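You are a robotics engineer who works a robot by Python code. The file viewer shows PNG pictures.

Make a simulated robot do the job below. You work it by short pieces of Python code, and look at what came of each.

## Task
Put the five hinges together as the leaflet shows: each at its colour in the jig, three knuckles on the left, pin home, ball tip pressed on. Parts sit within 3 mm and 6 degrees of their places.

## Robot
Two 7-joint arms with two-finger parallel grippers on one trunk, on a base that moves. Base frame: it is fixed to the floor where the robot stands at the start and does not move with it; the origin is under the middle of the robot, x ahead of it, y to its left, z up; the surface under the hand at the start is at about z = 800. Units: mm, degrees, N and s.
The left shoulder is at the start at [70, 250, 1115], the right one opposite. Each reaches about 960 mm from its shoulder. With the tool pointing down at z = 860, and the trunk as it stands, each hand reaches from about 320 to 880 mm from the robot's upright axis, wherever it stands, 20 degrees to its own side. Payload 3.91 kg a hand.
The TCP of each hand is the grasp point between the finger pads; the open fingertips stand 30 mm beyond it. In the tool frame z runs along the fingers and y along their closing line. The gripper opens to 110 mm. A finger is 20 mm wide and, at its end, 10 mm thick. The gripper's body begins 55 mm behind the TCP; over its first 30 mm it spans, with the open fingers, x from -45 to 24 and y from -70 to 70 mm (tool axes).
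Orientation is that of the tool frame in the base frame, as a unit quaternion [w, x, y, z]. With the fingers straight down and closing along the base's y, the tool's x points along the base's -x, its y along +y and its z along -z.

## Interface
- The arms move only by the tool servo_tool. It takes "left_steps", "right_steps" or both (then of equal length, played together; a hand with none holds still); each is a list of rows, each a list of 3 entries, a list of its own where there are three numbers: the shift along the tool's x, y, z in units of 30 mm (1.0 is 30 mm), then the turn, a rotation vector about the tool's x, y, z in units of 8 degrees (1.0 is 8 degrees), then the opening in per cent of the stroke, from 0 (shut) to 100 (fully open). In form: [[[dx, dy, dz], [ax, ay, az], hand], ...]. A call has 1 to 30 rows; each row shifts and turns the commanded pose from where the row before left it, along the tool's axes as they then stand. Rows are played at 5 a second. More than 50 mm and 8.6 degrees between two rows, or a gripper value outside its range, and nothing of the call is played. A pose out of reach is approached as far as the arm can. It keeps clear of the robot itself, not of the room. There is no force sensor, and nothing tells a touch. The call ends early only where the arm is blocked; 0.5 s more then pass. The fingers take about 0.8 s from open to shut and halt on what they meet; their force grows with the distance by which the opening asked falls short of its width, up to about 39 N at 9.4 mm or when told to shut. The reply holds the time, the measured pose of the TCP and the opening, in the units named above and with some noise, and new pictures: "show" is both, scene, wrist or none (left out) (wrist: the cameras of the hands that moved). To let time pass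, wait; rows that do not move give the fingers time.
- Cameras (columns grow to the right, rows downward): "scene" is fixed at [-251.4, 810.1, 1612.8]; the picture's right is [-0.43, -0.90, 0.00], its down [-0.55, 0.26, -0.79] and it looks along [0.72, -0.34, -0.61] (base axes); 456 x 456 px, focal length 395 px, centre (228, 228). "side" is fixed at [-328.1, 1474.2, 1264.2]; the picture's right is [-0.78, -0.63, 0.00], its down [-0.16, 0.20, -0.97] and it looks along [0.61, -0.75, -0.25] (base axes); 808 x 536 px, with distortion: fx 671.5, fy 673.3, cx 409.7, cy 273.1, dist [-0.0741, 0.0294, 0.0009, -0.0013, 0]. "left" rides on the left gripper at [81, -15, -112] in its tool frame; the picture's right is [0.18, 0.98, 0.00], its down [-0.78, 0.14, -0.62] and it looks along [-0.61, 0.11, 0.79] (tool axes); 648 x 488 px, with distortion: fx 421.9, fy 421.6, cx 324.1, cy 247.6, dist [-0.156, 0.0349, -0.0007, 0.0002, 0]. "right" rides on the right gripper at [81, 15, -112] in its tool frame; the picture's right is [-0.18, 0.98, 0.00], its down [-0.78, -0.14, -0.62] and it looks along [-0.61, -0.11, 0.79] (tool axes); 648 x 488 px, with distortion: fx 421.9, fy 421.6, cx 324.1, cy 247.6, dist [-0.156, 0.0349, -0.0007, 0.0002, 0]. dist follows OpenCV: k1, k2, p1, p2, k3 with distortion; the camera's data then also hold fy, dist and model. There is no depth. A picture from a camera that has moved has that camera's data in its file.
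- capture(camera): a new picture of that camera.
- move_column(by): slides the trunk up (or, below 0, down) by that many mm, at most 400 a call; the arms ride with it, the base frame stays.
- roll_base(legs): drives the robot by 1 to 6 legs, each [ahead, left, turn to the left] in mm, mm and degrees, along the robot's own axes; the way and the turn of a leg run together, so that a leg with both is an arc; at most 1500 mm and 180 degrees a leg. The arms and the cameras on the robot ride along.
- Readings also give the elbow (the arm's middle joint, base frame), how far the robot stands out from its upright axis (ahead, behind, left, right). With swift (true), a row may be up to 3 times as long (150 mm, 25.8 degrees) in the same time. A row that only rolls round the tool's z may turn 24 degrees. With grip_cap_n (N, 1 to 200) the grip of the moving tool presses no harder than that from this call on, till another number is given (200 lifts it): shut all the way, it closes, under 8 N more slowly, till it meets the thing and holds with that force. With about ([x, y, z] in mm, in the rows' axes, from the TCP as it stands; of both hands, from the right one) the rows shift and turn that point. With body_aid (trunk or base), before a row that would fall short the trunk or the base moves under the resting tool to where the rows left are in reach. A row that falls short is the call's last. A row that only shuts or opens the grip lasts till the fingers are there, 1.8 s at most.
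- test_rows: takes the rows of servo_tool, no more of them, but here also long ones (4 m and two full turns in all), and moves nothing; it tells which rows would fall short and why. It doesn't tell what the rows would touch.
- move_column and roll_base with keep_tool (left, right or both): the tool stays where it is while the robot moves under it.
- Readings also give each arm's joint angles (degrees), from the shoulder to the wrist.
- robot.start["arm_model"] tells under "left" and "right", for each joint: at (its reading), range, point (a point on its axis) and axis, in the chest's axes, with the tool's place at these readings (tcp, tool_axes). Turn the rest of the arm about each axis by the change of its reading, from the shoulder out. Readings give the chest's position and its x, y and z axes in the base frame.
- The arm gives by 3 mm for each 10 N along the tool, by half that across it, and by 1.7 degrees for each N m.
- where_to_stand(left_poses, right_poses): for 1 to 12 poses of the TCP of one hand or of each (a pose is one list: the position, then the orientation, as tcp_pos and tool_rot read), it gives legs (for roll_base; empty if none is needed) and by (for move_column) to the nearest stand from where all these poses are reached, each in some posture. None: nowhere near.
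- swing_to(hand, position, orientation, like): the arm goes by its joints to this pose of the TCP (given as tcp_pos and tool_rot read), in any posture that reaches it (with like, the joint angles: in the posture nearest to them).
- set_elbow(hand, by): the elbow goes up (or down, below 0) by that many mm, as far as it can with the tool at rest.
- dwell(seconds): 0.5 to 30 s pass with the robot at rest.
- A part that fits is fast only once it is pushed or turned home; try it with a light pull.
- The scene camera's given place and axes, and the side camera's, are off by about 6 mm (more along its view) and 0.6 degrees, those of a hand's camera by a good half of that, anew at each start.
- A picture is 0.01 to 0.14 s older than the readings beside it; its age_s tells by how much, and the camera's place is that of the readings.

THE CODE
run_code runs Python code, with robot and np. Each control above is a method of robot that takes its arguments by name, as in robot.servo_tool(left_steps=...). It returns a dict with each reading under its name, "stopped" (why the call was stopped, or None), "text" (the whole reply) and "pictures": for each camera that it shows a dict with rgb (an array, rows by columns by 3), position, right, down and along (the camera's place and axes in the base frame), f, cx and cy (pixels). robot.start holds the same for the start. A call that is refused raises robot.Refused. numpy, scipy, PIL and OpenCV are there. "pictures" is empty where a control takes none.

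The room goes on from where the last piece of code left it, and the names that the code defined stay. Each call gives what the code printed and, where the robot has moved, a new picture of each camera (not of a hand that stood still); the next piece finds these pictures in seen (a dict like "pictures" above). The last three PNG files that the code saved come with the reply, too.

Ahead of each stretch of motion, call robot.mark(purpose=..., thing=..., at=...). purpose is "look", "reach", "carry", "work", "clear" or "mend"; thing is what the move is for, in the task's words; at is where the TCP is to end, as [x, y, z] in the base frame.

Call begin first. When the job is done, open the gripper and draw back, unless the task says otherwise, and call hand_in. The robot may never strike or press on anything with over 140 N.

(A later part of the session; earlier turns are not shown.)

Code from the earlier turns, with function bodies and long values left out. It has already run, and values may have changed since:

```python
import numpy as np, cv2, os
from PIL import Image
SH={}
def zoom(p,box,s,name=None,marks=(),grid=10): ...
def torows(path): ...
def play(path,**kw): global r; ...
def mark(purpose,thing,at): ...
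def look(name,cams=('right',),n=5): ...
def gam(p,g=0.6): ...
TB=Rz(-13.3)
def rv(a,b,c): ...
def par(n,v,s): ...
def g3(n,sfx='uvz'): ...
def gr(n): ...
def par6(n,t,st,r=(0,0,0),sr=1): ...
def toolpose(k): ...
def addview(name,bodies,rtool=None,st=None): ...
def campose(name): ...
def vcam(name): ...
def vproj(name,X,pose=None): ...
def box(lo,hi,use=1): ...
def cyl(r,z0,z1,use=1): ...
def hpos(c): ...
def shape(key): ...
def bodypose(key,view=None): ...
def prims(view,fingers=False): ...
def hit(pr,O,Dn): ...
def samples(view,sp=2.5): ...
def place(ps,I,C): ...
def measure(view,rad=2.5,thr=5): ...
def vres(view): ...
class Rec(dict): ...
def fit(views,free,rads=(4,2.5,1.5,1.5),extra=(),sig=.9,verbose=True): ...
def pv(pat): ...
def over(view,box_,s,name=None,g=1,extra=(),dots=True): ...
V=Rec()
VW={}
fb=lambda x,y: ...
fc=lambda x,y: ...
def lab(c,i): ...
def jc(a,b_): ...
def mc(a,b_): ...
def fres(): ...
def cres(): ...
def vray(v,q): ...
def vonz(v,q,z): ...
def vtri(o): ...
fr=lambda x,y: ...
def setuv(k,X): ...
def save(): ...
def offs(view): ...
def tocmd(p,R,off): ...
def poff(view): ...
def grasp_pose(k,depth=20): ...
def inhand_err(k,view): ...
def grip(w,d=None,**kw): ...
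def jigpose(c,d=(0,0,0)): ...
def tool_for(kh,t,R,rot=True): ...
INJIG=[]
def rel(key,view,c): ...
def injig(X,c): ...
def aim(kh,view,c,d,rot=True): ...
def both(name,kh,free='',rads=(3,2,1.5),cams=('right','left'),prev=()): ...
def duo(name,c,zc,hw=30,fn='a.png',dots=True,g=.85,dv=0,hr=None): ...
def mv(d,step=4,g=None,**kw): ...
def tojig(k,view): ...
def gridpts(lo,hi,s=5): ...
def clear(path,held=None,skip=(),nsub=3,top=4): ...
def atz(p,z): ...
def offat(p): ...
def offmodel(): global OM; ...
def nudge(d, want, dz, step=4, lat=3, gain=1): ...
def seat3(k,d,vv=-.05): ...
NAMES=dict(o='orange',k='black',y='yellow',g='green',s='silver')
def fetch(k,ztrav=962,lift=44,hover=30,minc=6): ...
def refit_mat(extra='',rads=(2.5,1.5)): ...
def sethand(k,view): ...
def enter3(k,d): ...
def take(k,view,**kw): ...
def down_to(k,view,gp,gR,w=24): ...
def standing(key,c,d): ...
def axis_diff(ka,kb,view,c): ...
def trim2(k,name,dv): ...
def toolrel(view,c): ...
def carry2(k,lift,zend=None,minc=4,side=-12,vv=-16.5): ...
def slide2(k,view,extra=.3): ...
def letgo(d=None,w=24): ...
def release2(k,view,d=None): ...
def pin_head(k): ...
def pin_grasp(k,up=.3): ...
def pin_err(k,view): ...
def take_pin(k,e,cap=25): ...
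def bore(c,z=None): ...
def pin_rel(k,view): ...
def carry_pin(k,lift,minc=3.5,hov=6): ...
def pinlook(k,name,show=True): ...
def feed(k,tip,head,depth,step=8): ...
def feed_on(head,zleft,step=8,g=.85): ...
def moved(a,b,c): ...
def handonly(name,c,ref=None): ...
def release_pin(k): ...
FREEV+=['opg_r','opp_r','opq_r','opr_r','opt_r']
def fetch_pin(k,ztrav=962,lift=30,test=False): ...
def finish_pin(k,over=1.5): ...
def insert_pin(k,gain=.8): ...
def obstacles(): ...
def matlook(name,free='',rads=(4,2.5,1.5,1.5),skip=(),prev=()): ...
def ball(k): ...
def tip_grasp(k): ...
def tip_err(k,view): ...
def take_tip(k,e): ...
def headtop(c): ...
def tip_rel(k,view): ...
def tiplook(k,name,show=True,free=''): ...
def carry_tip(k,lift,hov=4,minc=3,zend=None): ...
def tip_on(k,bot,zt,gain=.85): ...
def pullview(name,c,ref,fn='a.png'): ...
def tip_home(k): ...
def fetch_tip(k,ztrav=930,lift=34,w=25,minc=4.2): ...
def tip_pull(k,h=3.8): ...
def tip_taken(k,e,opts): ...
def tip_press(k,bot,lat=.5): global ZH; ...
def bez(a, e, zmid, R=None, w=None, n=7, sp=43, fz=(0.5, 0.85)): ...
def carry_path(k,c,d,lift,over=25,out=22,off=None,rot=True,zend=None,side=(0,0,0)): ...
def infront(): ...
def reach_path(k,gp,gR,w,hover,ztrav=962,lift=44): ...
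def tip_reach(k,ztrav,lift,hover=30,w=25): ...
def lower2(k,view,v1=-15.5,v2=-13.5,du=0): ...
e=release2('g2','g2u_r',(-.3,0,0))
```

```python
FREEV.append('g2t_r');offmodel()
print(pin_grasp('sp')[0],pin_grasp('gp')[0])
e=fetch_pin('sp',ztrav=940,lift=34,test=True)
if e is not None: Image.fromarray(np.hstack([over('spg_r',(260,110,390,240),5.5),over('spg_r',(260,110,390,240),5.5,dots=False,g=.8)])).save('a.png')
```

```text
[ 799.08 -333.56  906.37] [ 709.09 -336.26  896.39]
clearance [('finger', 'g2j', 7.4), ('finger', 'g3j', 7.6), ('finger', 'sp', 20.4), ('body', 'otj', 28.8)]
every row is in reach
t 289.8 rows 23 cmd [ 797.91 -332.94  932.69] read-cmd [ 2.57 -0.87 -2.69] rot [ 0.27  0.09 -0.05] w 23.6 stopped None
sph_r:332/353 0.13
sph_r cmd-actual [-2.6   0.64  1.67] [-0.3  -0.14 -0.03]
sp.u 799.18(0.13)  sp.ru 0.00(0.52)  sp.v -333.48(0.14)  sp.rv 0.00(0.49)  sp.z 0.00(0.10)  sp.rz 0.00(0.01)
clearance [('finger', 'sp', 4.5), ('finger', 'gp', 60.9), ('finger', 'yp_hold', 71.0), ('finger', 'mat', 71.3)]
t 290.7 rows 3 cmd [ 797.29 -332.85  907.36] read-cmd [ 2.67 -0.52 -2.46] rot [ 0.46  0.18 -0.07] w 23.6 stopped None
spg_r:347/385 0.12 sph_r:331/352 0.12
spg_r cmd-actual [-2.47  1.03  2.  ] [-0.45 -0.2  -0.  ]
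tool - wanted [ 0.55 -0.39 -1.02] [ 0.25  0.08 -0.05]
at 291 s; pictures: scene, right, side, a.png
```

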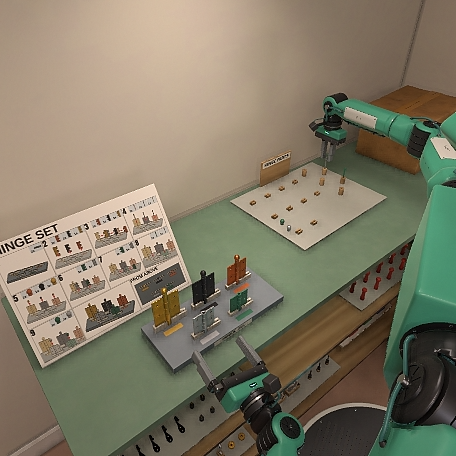

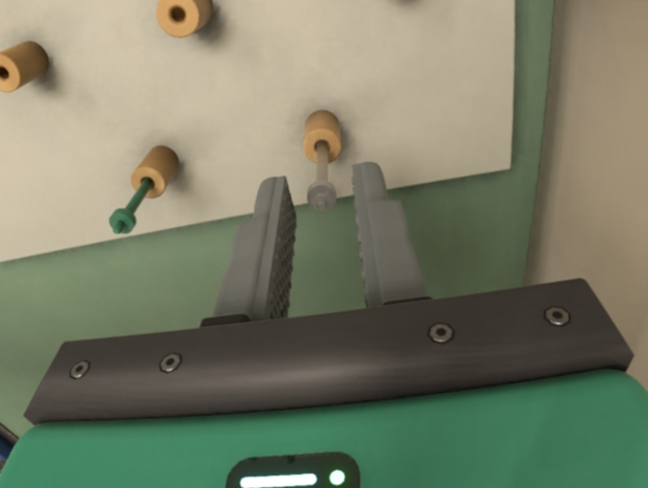

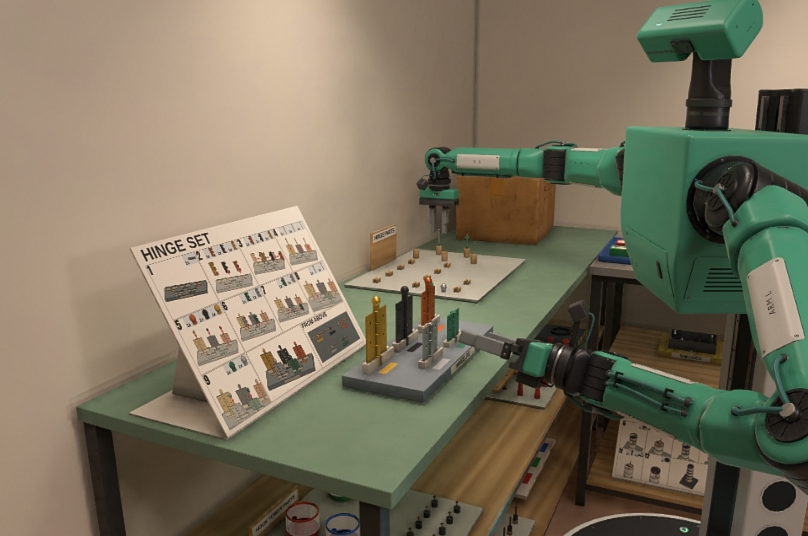

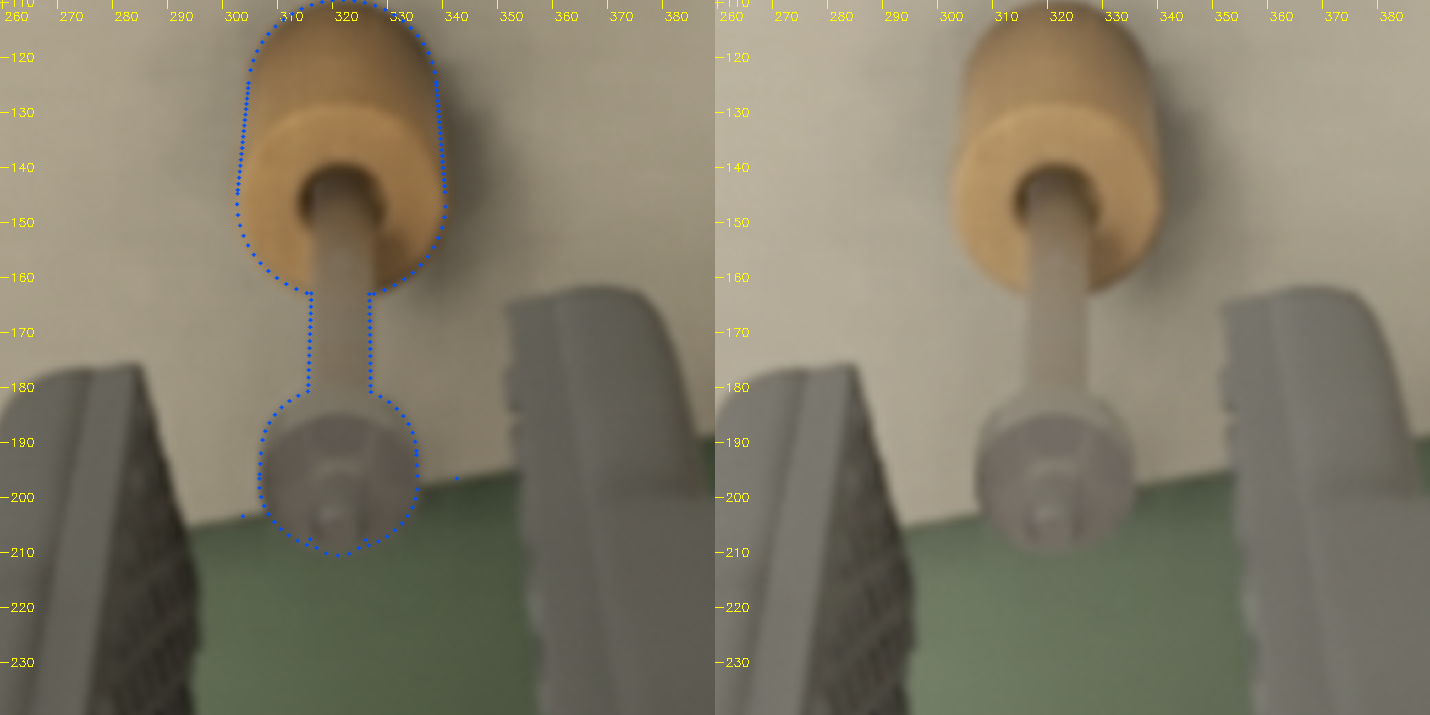

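```python
def pin_taken(k,e,lifts,hov=6):
    v=take_pin(k,e)
    Image.fromarray(np.hstack([over(v,(260,110,390,240),5.5),over(v,(260,110,390,240),5.5,dots=False,g=.8)])).save('a.png')
    c=k[0];Lp=V['H.'+c]+V['p.dl'];d=injig(bore(c),c)+[0,0,hov+Lp]
    for lift in lifts:
        path,cp=carry_path(k,c,d,lift,over=16,out=32,off=offat(jigpose(c,d+[0,0,30])[0]),rot=False);print(lift,len(path),TB@cp)
        clear(path,k+'h',skip=(k+'_hold','mat'),top=7)
    print(np.array([TB@p[0] for p in path]).round(0))
pin_taken('sp',e,(56,))
```

```text
t 291.6 rows 2 cmd [ 796.85 -332.61  908.28] read-cmd [ 3.3  -1.73 -1.08] rot [ 0.47  0.34 -0.  ] w 9.8 stopped None
spc_r:206/223 0.09
spc_r cmd-actual [-2.77  1.39  2.14] [-0.52 -0.41 -0.01]
head in hand [ -0.26   0.35 -30.06]
spc_r:235/252 0.09
sph.u 0.04(0.15)  sph.ru -0.19(1.35)  sph.v 0.47(0.22)  sph.rv -0.13(0.77)  sph.z -30.08(0.32)  sph.rz -0.00(0.01)
56 29 [462.26 505.38 992.91]
clearance [('held', 's3j', 8.5), ('held', 's2j', 9.8), ('held', 'g3j', 34.6), ('held', 'g2j', 35.8), ('held', 'otj', 39.9), ('held', 'o2j', 40.0), ('held', 'yp_hold', 43.1)]
[[ 797. -333.  916.]
 [ 797. -333.  929.]
 [ 796. -331.  947.]
 [ 786. -314.  963.]
 [ 767. -281.  968.]
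 [ 747. -245.  971.]
 [ 726. -209.  974.]
 [ 706. -173.  978.]
 [ 686. -136.  981.]
 [ 667.  -99.  984.]
 [ 648.  -63.  987.]
 [ 629.  -26.  991.]
 [ 611.   12.  994.]
 [ 594.   49.  998.]
 [ 576.   87. 1001.]
 [ 560.  125. 1004.]
 [ 545.  164. 1006.]
 [ 530.  202. 1008.]
 [ 516.  242. 1009.]
 [ 503.  281. 1009.]
 [ 491.  321. 1009.]
 [ 482.  362. 1009.]
 [ 473.  402. 1009.]
 [ 468.  440. 1009.]
 [ 465.  475. 1009.]
 [ 463.  500. 1004.]
 [ 462.  505.  997.]
 [ 462.  505.  993.]
 [ 462.  505.  993.]]
at 292 s; pictures: scene, right, side, a.png
```

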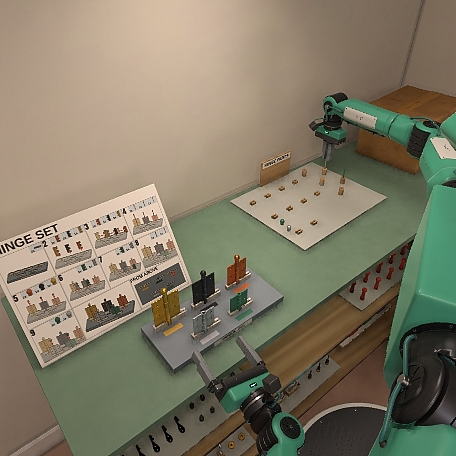

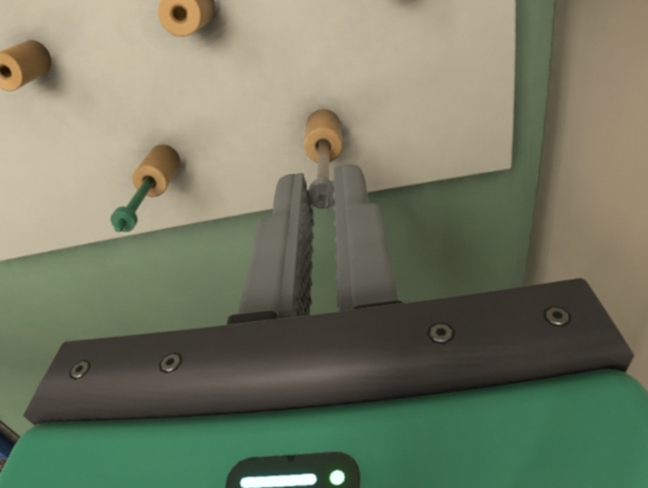

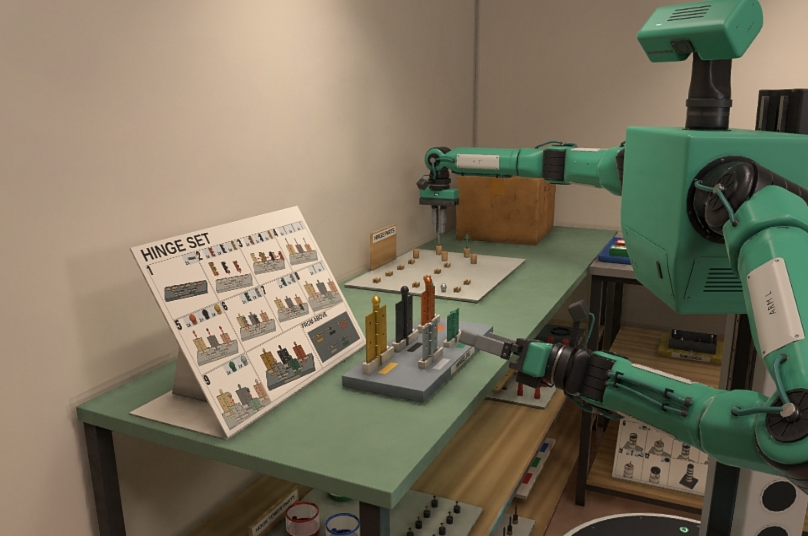

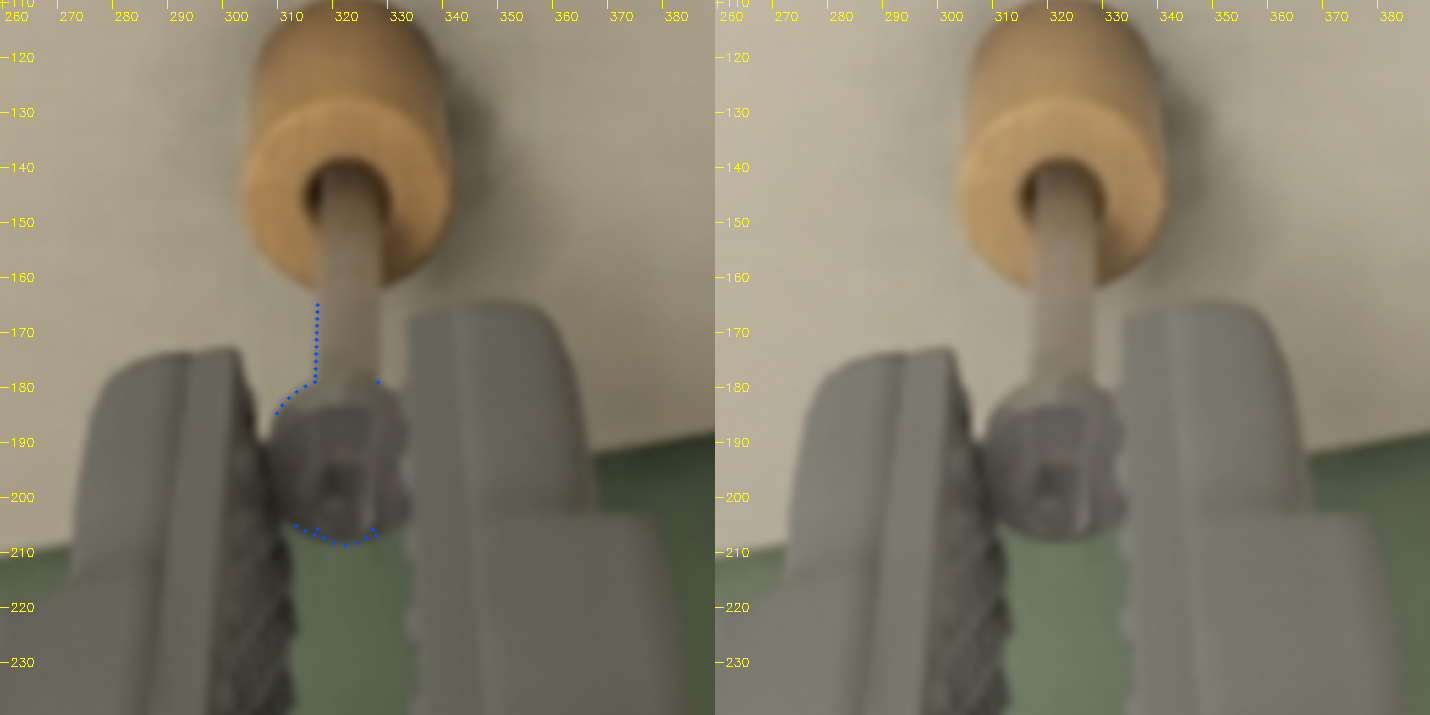

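```python
carry_pin('sp',62)
```

```text
29
clearance [('held', 's3j', 8.5), ('held', 's2j', 9.8), ('held', 'g3j', 34.6), ('held', 'g2j', 35.9), ('held', 'otj', 39.8)]
t 298.3 rows 29 cmd [462.26 505.38 992.91] read-cmd [ 2.12 -1.9   0.99] rot [0.18 0.02 0.02] w 9.8 stopped None
spp_r:1141/1296 0.29 spp_l:1618/1778 0.25
spp_r cmd-actual [-1.53  1.82 -2.  ] [-0.05  0.03  0.06]
sph.u 0.05(0.13)  sph.ru 0.68(0.22)  sph.v 0.72(0.15)  sph.rv -0.59(0.22)  sph.z -30.00(0.28)  sph.rz -0.00(0.01)
sp tip [3.03 0.71 5.72] head [ 2.17 -0.03 73.68] lean(u,v) deg [-0.73 -0.62]
at 298 s; pictures: scene, right, side, a.png
```

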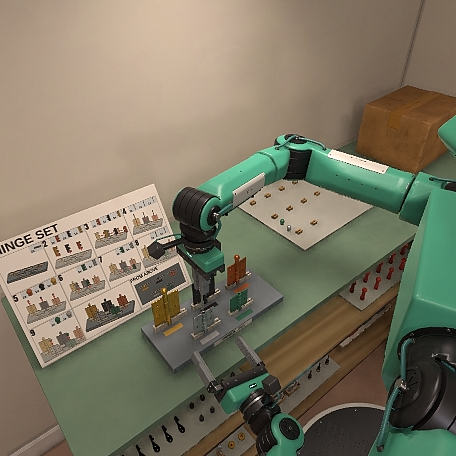

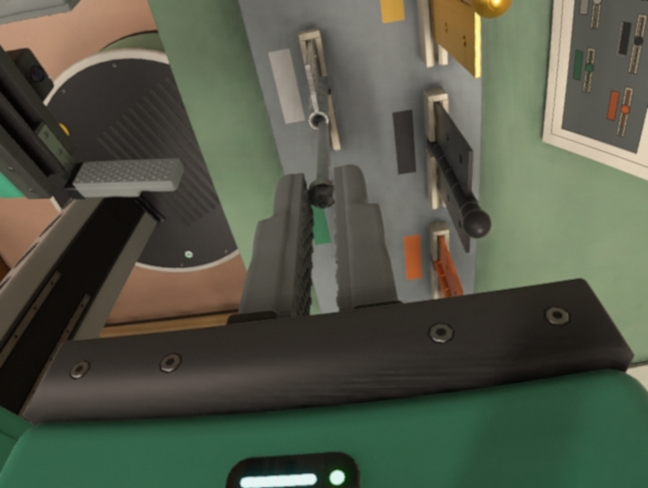

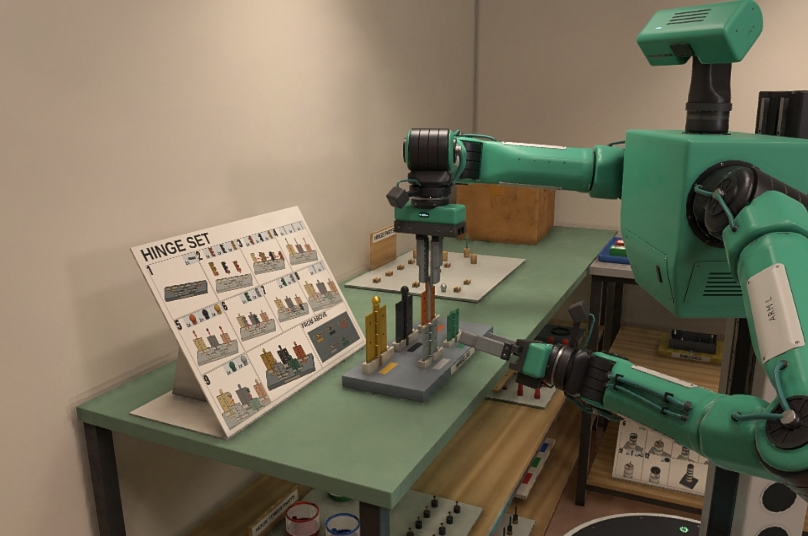

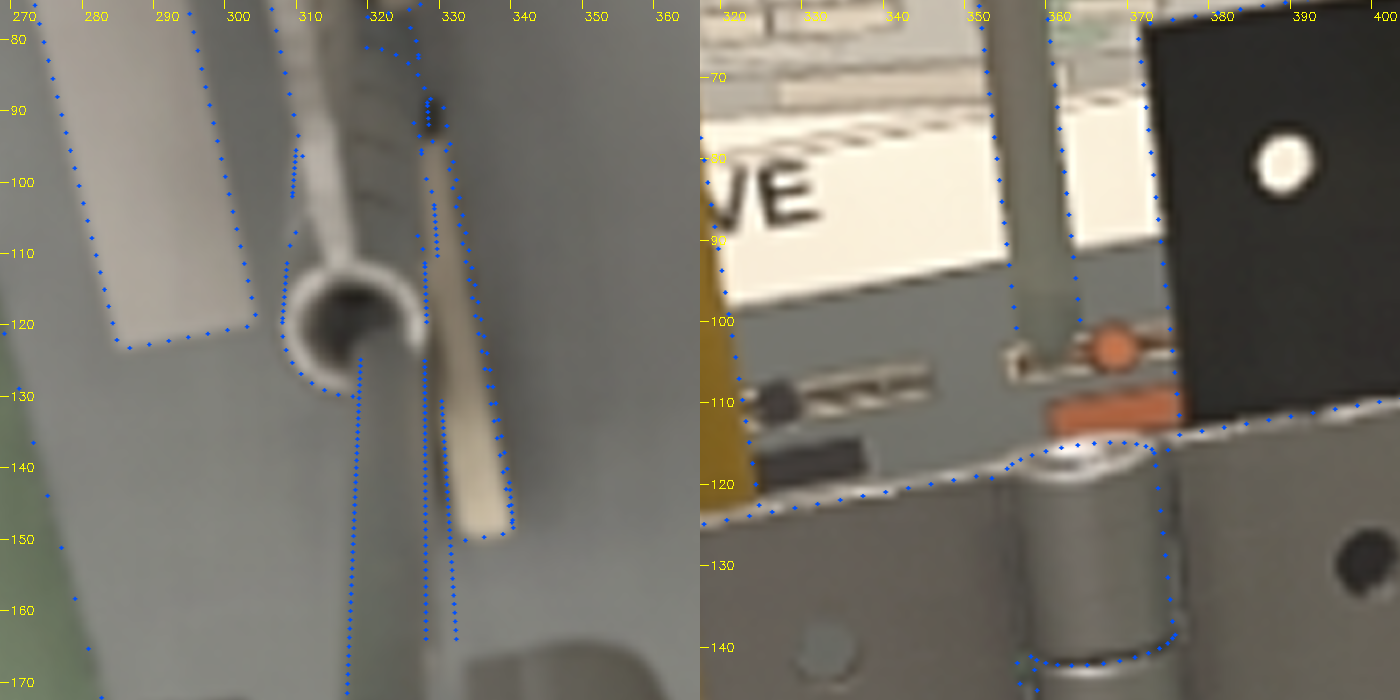

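```python
ok=insert_pin('sp',gain=.85);print(ok,INJIG)
```

```text
sp tip [3.03 0.71 5.72] head [ 2.17 -0.03 73.68] lean(u,v) deg [-0.73 -0.62]
t 300.5 rows 8 cmd [459.98 505.01 952.21] read-cmd [ 1.12 -3.23  1.99] rot [ 0.09 -0.05  0.02] w 9.8 stopped None
spq_r:1163/1296 0.27 spq_l:1601/1751 0.25
spq_r cmd-actual [-1.57  1.97 -1.89] [0.04 0.01 0.02]
sph.u 0.01(0.12)  sph.ru 0.67(0.52)  sph.v 0.65(0.15)  sph.rv -0.00(0.43)  sph.z -30.03(0.27)  sph.rz -0.00(0.01)
sp tip [ -0.14  -0.12 -35.12] head [-0.29 -0.73 32.85] lean(u,v) deg [-0.12 -0.51]
sp tip [ -0.14  -0.12 -35.12] head [-0.29 -0.73 32.85] lean(u,v) deg [-0.12 -0.51]
t 301.9 rows 6 cmd [460.23 505.63 917.86] read-cmd [-0.34 -2.02  3.84] rot [0.18 0.02 0.02] w 9.8 stopped None
spr_r:989/1212 0.31 spr_l:1484/1653 0.23
spr_r cmd-actual [-0.44  1.71 -4.05] [0.01 0.07 0.05]
sph.u 0.05(0.18)  sph.ru -0.31(1.38)  sph.v 0.46(0.26)  sph.rv -0.09(1.40)  sph.z -30.09(0.31)  sph.rz -0.00(0.01)
sp tip [ -0.21  -0.53 -67.39] head [-0.52 -0.01  0.58] lean(u,v) deg [-0.26  0.43]
t 302.5 rows 1 cmd [460.23 505.63 917.86] read-cmd [-0.06 -1.27  2.54] rot [ 0.09 -0.05  0.02] w 24.0 stopped None
spt_r:1222/1473 0.27 spt_l:1495/1653 0.24
spt_r cmd-actual [-1.27  1.75 -1.72] [ 0.05  0.09 -0.  ]
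head from the bore top [-0.13  0.01 -0.03]
s3j from its place [-0.29 -0.82  0.21] tilt/turn [-0.03 -0.07 -0.18]
s2j from its place [ 0.02 -0.99  0.41] tilt/turn [-0.    0.09  0.01]
True ['o3j', 'k3j', 'y3j', 'o2j', 'k2j', 'y2j', 'opj', 'kpj', 'ypj', 'otj', 'ktj', 'ytj', 's3j', 'g3j', 's2j', 'g2j', 'spj']
at 303 s; pictures: scene, right, side, a.png
```

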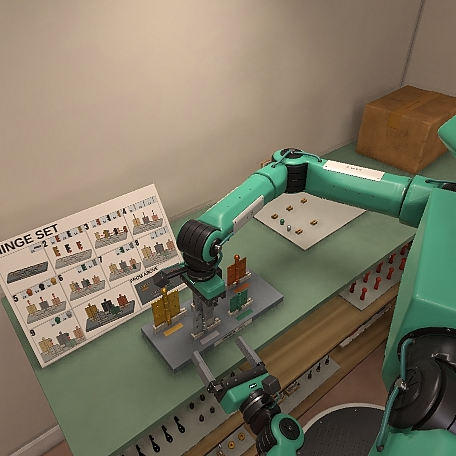

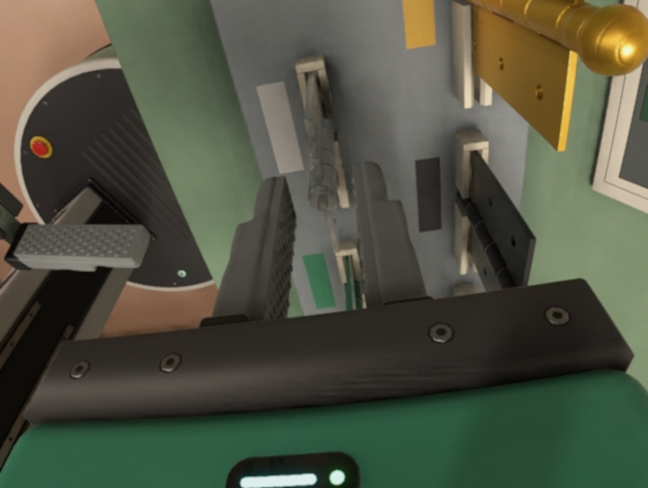

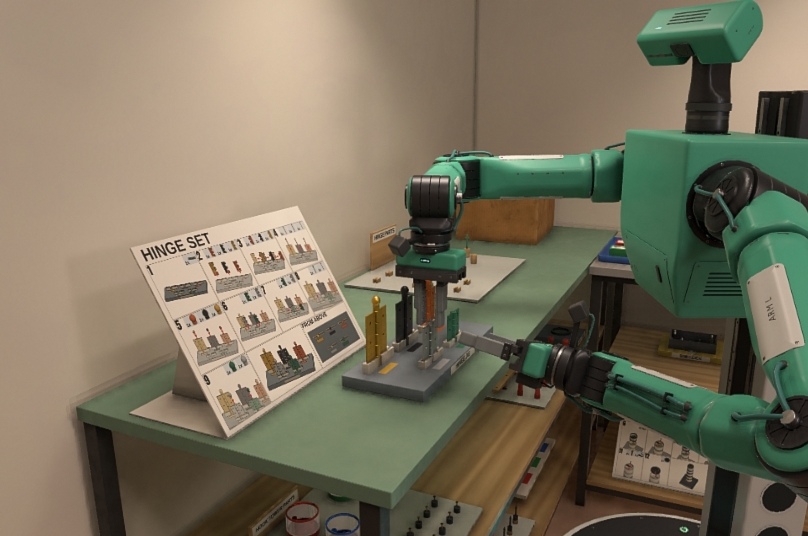

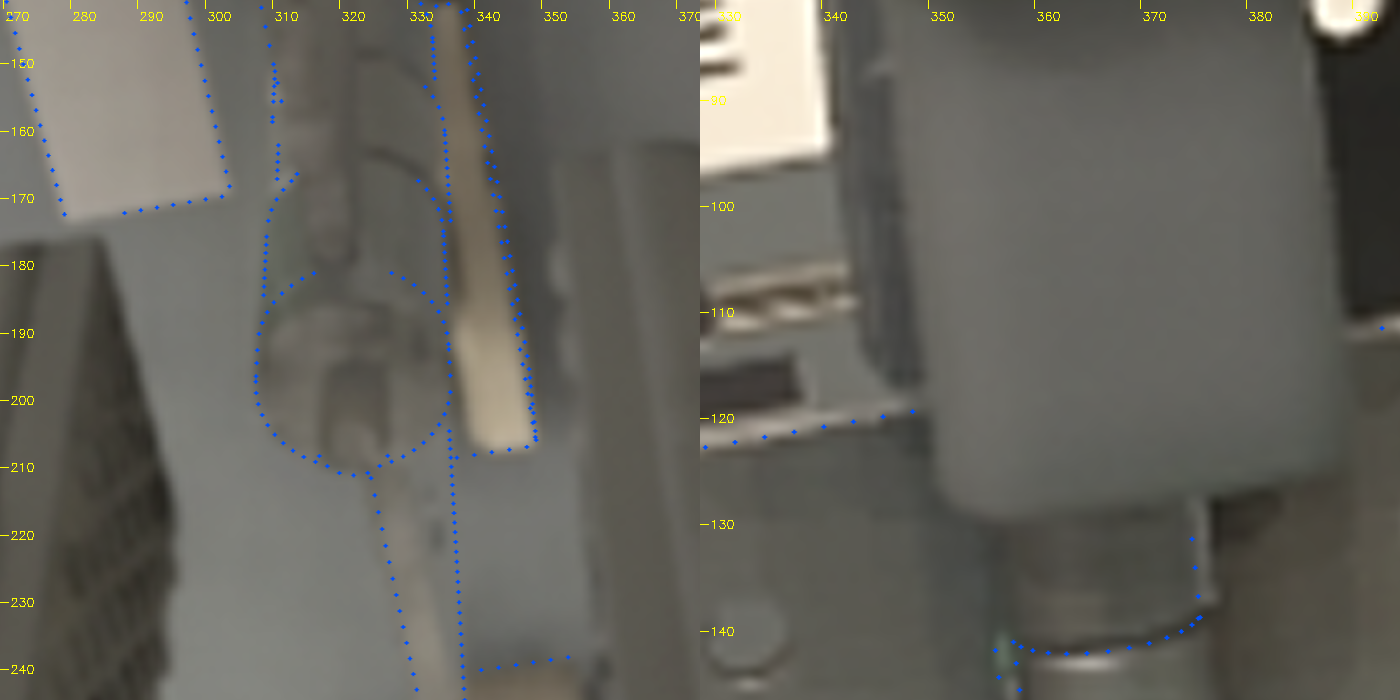

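```python
offmodel()
e=fetch_pin('gp',ztrav=930,lift=28)
if e is not None: Image.fromarray(np.hstack([over('gpg_r',(260,110,390,240),5.5),over('gpg_r',(260,110,390,240),5.5,dots=False,g=.8)])).save('a.png')
```

```text
clearance [('finger', 'spj', 5.1), ('finger', 's3j', 5.6), ('finger', 's2j', 8.9), ('finger', 'gp', 20.6)]
at 303 s; pictures: none, as the robot has not moved
```

```python
def fetch_pin(k,ztrav=962,lift=30,minc=4.5):
    gp,gR=pin_grasp(k);path,cp=reach_path(k,gp,gR,24,26,ztrav=ztrav,lift=lift)
    if clear(path,top=6)<minc: return None
    mark('reach',NAMES[k[0]]+' pin',cp);play(path);v=matlook(k+'h',free=k+'.u '+k+'.v');pv(k+'.*')
    gp,gR=pin_grasp(k);path=down_to(k,v,gp,gR)
    if clear(path)<4: return None
    play(path);v=matlook(k+'g',free=k+'.*',prev=[v]);FREEV.append(v);return pin_err(k,v)
e=fetch_pin('gp',ztrav=930,lift=30)
if e is not None: Image.fromarray(np.hstack([over('gpg_r',(260,110,390,240),5.5),over('gpg_r',(260,110,390,240),5.5,dots=False,g=.8)])).save('a.png')
```

```text
clearance [('finger', 'spj', 5.1), ('finger', 's3j', 5.5), ('finger', 's2j', 8.8), ('finger', 'gp', 20.6), ('finger', 'otj', 27.2), ('finger', 'opj', 32.6)]
t 308.2 rows 25 cmd [ 707.83 -335.5   922.97] read-cmd [ 2.37 -4.19 -3.87] rot [0.44 0.07 0.02] w 24.0 stopped None
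gph_r:226/228 0.09
gph_r cmd-actual [-2.32  3.87  3.85] [-0.37 -0.18 -0.06]
gp.u 709.03(0.33)  gp.ru 0.00(0.36)  gp.v -336.13(0.14)  gp.rv 0.00(0.31)  gp.z 0.00(0.15)  gp.rz 1.60(0.01)
clearance [('finger', 'gp', 4.5), ('finger', 'mat', 62.5), ('finger', 'op_hold', 64.4), ('finger', 'yp_hold', 66.4)]
t 309.9 rows 3 cmd [ 707.24 -333.82  898.6 ] read-cmd [ 2.63 -2.1  -2.5 ] rot [0.47 0.04 0.01] w 24.0 stopped None
gpg_r:227/237 0.11 gph_r:226/228 0.10
gpg_r cmd-actual [-2.14  1.75  2.79] [-0.43 -0.2  -0.05]
tool - wanted [ 0.34  0.57 -0.58] [ 0.19  0.05 -0.02]
at 310 s; pictures: scene, right, side, a.png
```

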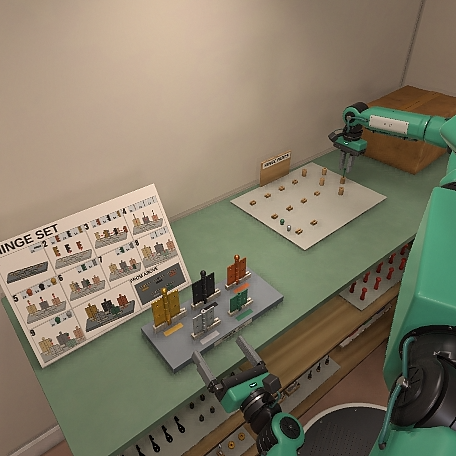

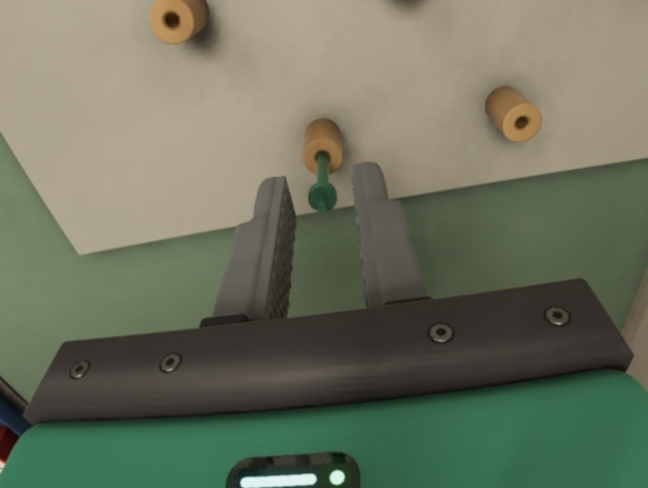

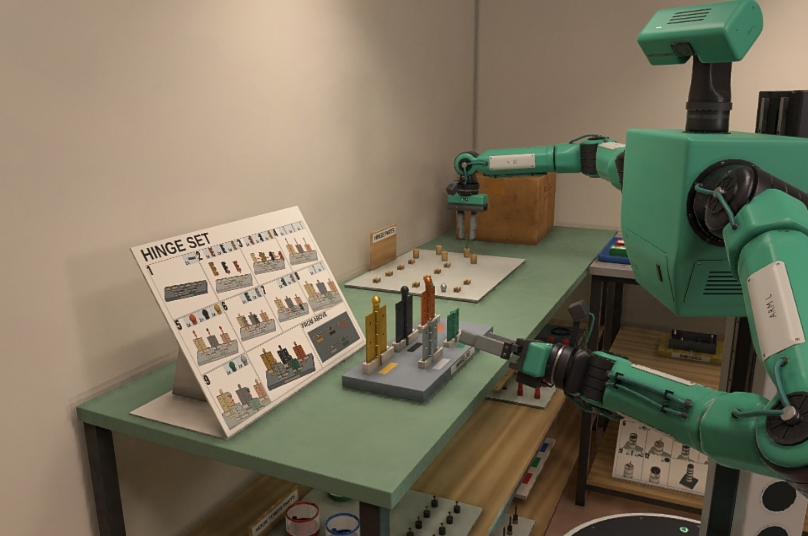

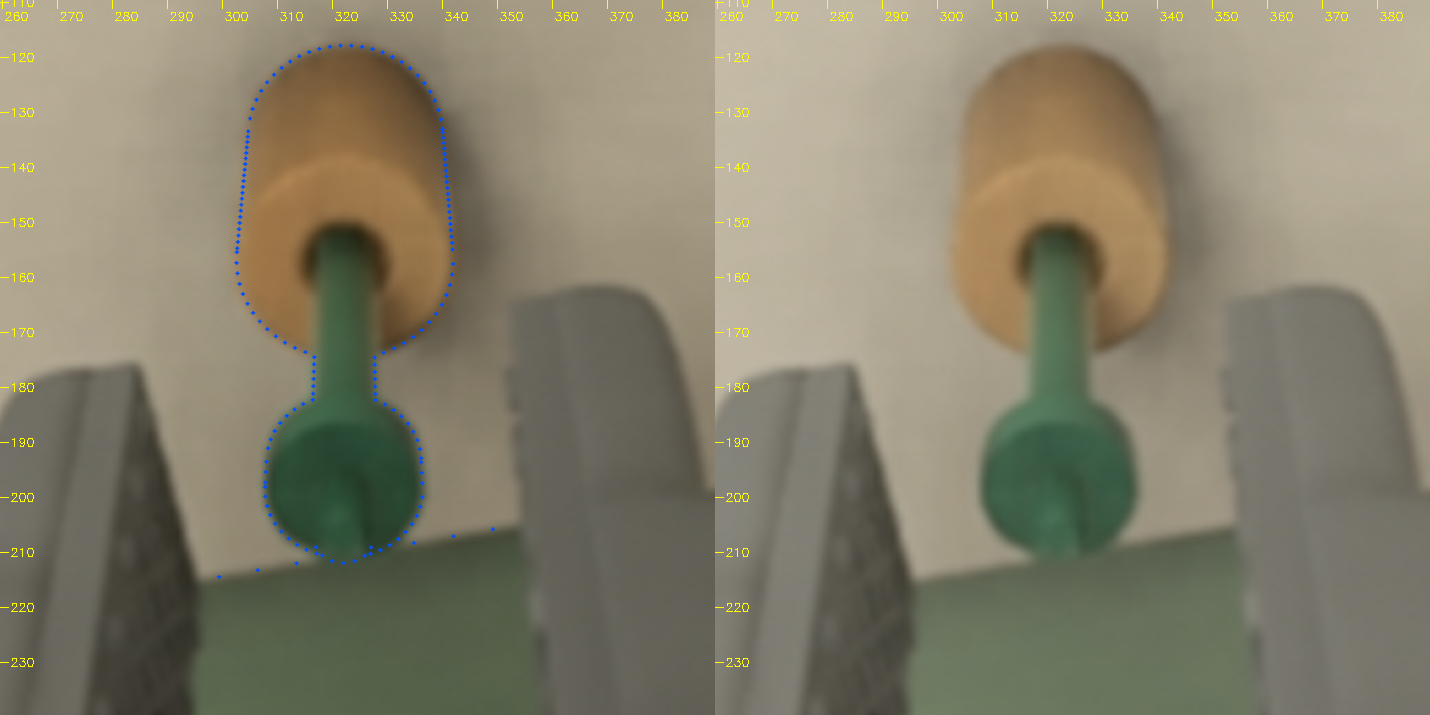

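```python
pin_taken('gp',e,(62,))
```

```text
t 311.1 rows 2 cmd [ 706.97 -334.16  899.09] read-cmd [ 2.27 -1.81 -3.29] rot [ 0.24  0.15 -0.06] w 10.1 stopped None
gpc_r:85/85 0.06
gpc_r cmd-actual [-2.11  1.25  2.58] [-0.26 -0.24 -0.07]
head in hand [  0.01  -0.74 -30.42]
gpc_r:104/106 0.05
gph.u 0.07(0.12)  gph.ru -0.16(1.35)  gph.v -0.51(0.21)  gph.rv -0.03(0.86)  gph.z -30.50(0.31)  gph.rz 0.00(0.01)
62 25 [462.32 397.38 973.93]
clearance [('held', 'g3j', 8.9), ('held', 'g2j', 10.1), ('held', 'op_hold', 48.2), ('held', 'jig', 58.4), ('held', 'otj', 58.6), ('held', 'o2j', 59.2), ('held', 'opj', 60.7)]
[[ 707. -334.  907.]
 [ 707. -334.  920.]
 [ 706. -333.  940.]
 [ 699. -316.  959.]
 [ 684. -280.  964.]
 [ 667. -240.  966.]
 [ 650. -201.  968.]
 [ 634. -161.  971.]
 [ 618. -122.  973.]
 [ 602.  -82.  975.]
 [ 586.  -42.  978.]
 [ 571.   -2.  980.]
 [ 556.   38.  983.]
 [ 542.   79.  986.]
 [ 528.  119.  987.]
 [ 514.  160.  989.]
 [ 502.  201.  990.]
 [ 490.  242.  990.]
 [ 479.  284.  990.]
 [ 471.  325.  990.]
 [ 465.  364.  990.]
 [ 463.  391.  986.]
 [ 462.  397.  978.]
 [ 462.  397.  974.]
 [ 462.  397.  974.]]
at 311 s; pictures: scene, right, side, a.png
```

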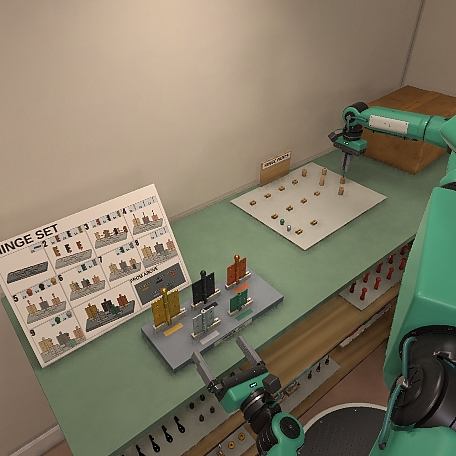

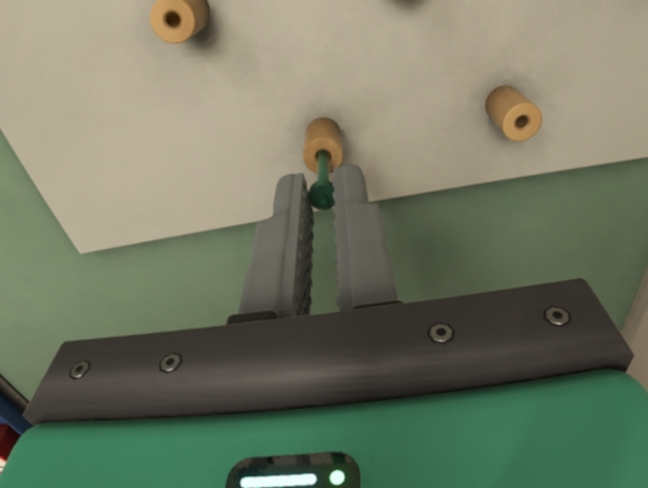

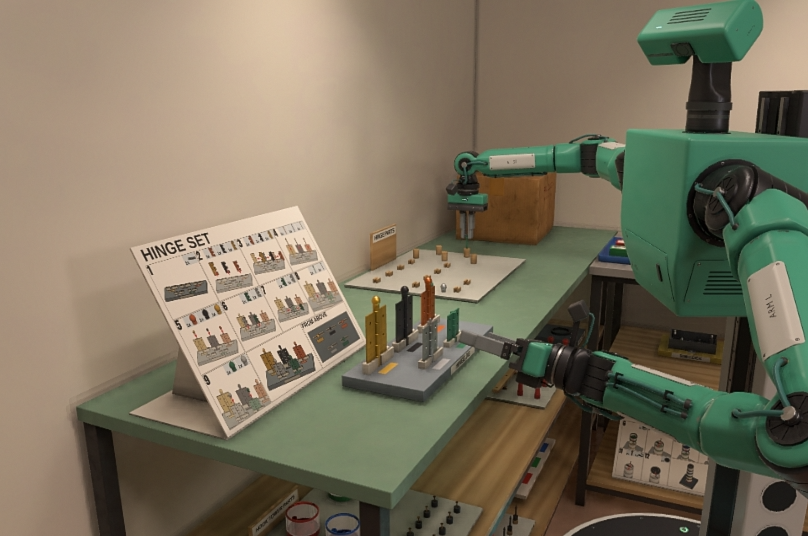

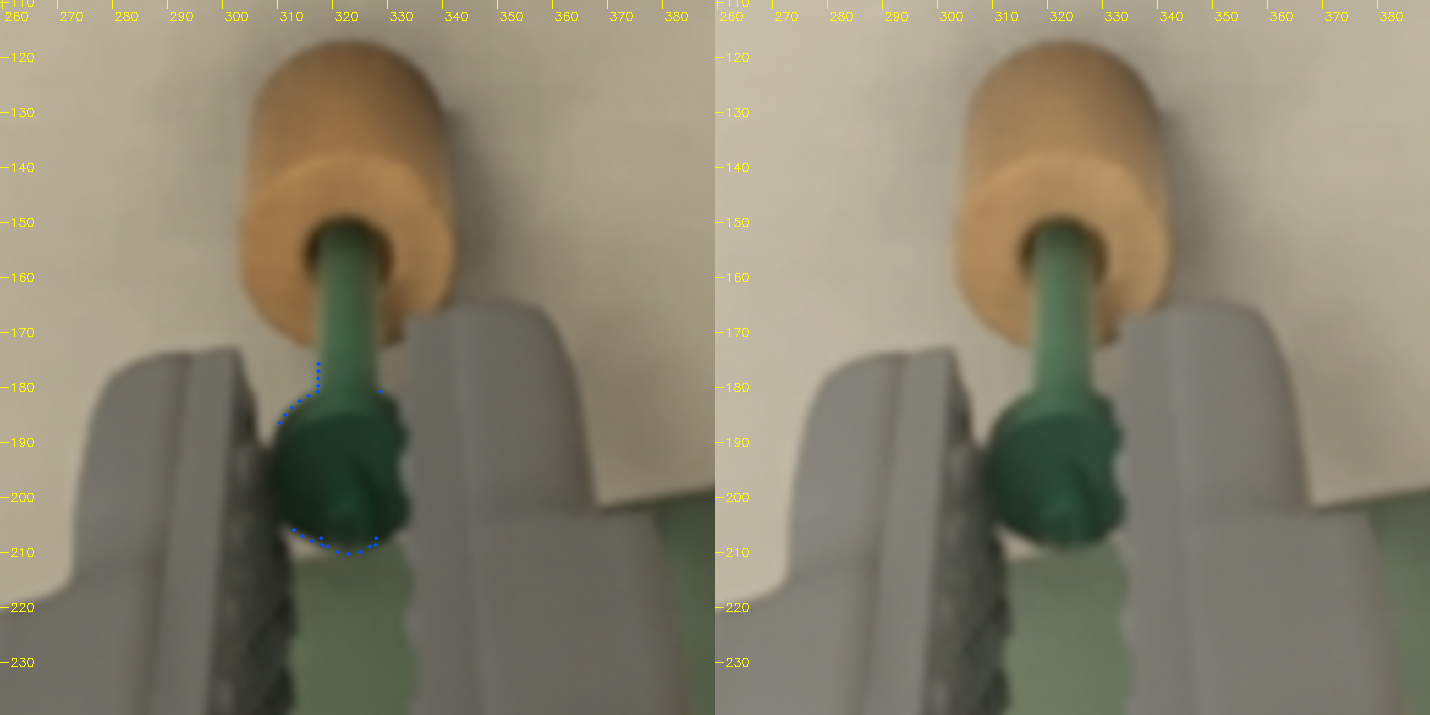

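```python
carry_pin('gp',62)
```

```text
25
clearance [('held', 'g3j', 8.9), ('held', 'g2j', 10.1), ('held', 'op_hold', 48.2), ('held', 'jig', 58.4), ('held', 'otj', 58.6)]
t 316.8 rows 25 cmd [462.32 397.38 973.93] read-cmd [ 1.38 -3.29  2.27] rot [ 0.02  0.04 -0.06] w 10.1 stopped None
gpp_r:968/1079 0.24 gpp_l:1626/1777 0.25
gpp_r cmd-actual [-1.87  2.42 -1.94] [ 0.04 -0.02 -0.03]
gph.u 0.13(0.11)  gph.ru -0.16(0.34)  gph.v -0.31(0.15)  gph.rv -1.49(0.22)  gph.z -30.38(0.27)  gph.rz -0.00(0.01)
gp tip [ 3.51 -1.02  6.2 ] head [ 1.93 -0.7  64.17] lean(u,v) deg [-1.56  0.32]
at 317 s; pictures: scene, right, side, a.png
```

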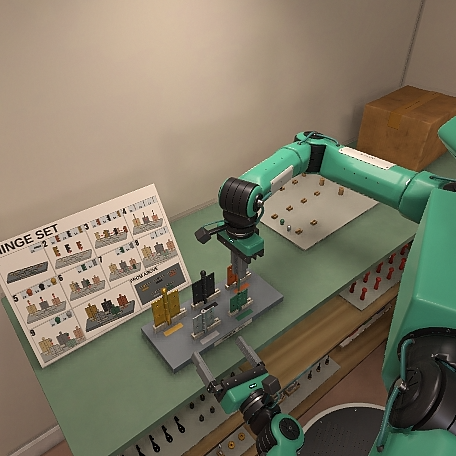

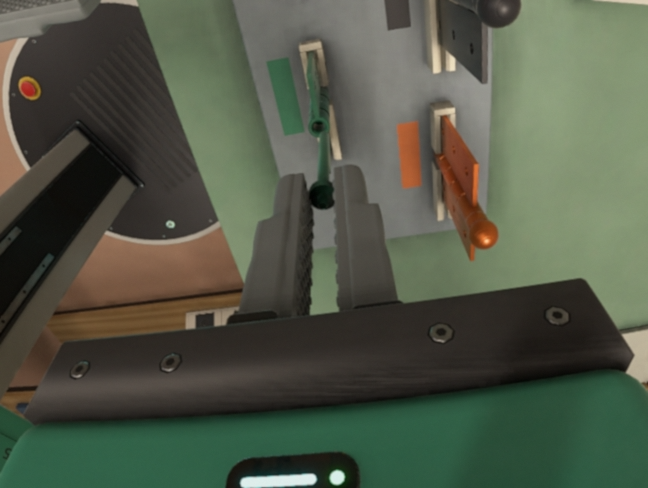

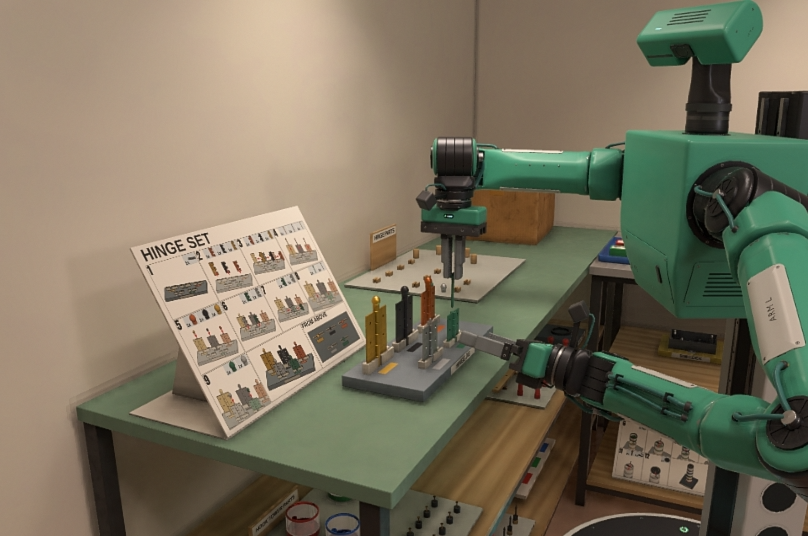

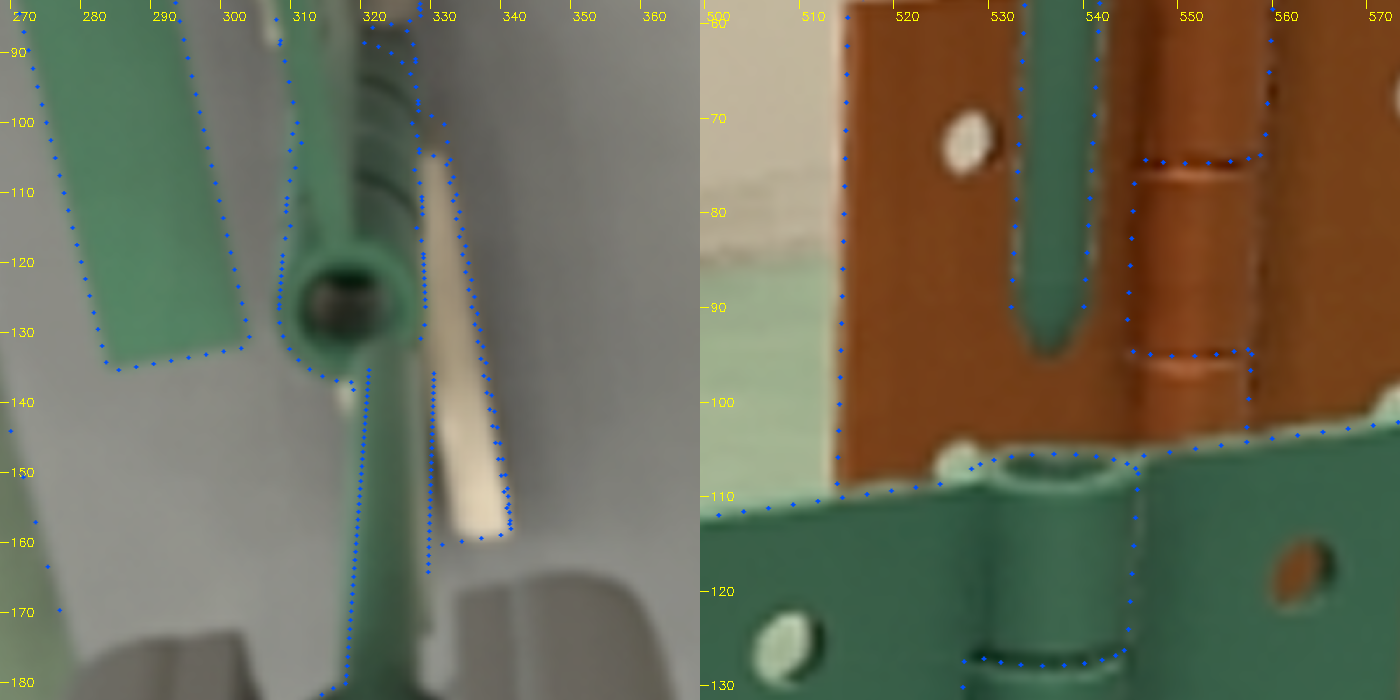

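```python
im=SH['gpp_r']['rgb'] if isinstance(SH['gpp_r'],dict) else SH['gpp_r']
im=np.asarray(im,float);gr_=im[...,1]-.5*(im[...,0]+im[...,2])
t,R=bodypose('gph','gpp_r')
for L in(54,48,42,36,30,20,12):
    q=vproj('gpp_r',t-R[:,2]*L);y=int(round(q[1]));row=gr_[y,312:338]
    print(L,q.round(2),row.round(0).astype(int))
Image.fromarray(zoom(gam(SH['gpp_r'],.8),(300,110,350,190),12)).save('a.png')
```

```text
54 [325.83 135.99] [10 14 18 20 23 24 24 26 25 24 22 21 20 18 16 14 12 10  7  7  6  6  6  6  6  4]
48 [325.58 140.96] [ 4  2  2  3  5  7 12 18 23 24 24 22 20 18 16 14 13 10  8  7  6  6  6  7  6  6]
42 [325.31 146.18] [ 2  3  4  4  4  8 14 21 25 25 25 24 22 20 18 16 14 11  8  6  6  6  6  6  6  6]
36 [325.03 151.67] [ 4  3  4  4  6  8 16 22 25 26 25 24 22 21 20 16 14 11  8  6  5  5  6  6  6  7]
30 [324.74 157.46] [ 4  4  4  3  6 10 18 24 26 27 26 24 22 20 18 16 14 10  8  5  4  4  4  6  6  6]
20 [324.21 167.82] [ 4  4  4  6  8 14 20 25 26 24 23 22 20 18 17 15 14 12  9  7  4  4  3  4  2  3]
12 [323.75 176.83] [ 4  4  4  6  8 12 16 19 20 20 20 20 18 17 16 14 10  8  5  4  4  4  3  4  2  2]
at 317 s; pictures: a.png
```

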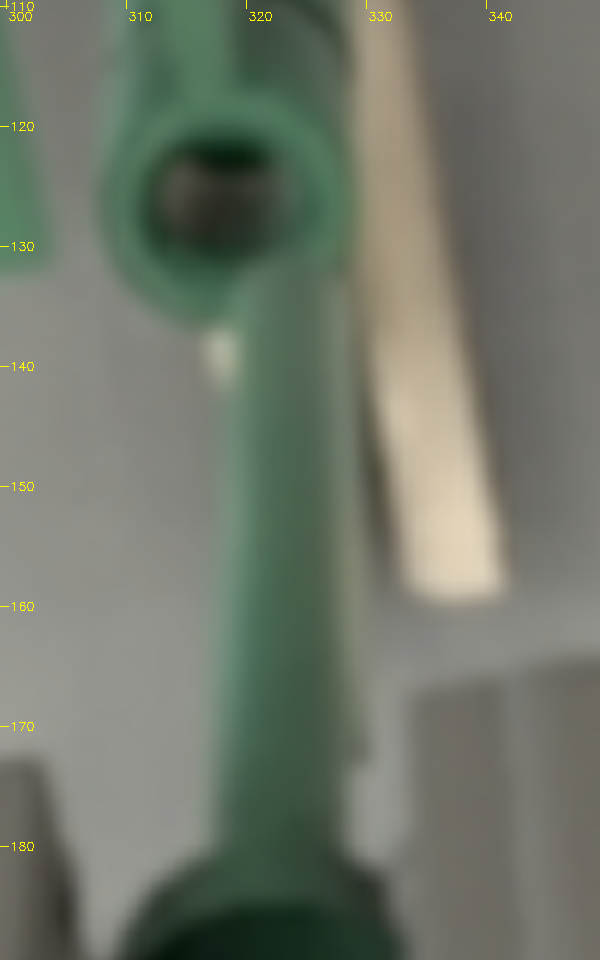

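```python
VW['gpp_r']['hide']=[(325,128,335,176)];V['gph.rv']=-.1
fit(['gpp_r','gpp_l'],'Tgpp_?.* gph.* g3j.* g2j.*',rads=(2,1.5,1.5));pv('gph.*');tip,head=pin_rel('gp','gpp_r');duo('gpp','g',V['H.g']+8,26)
```

```text
gpp_r:944/1047 0.25 gpp_l:1626/1777 0.24
gph.u 0.13(0.11)  gph.ru 0.11(0.34)  gph.v -0.29(0.15)  gph.rv -0.91(0.25)  gph.z -30.39(0.27)  gph.rz -0.00(0.01)
gp tip [ 2.95 -0.72  6.21] head [ 1.95 -0.68 64.19] lean(u,v) deg [-0.99  0.04]
at 317 s; pictures: a.png
```

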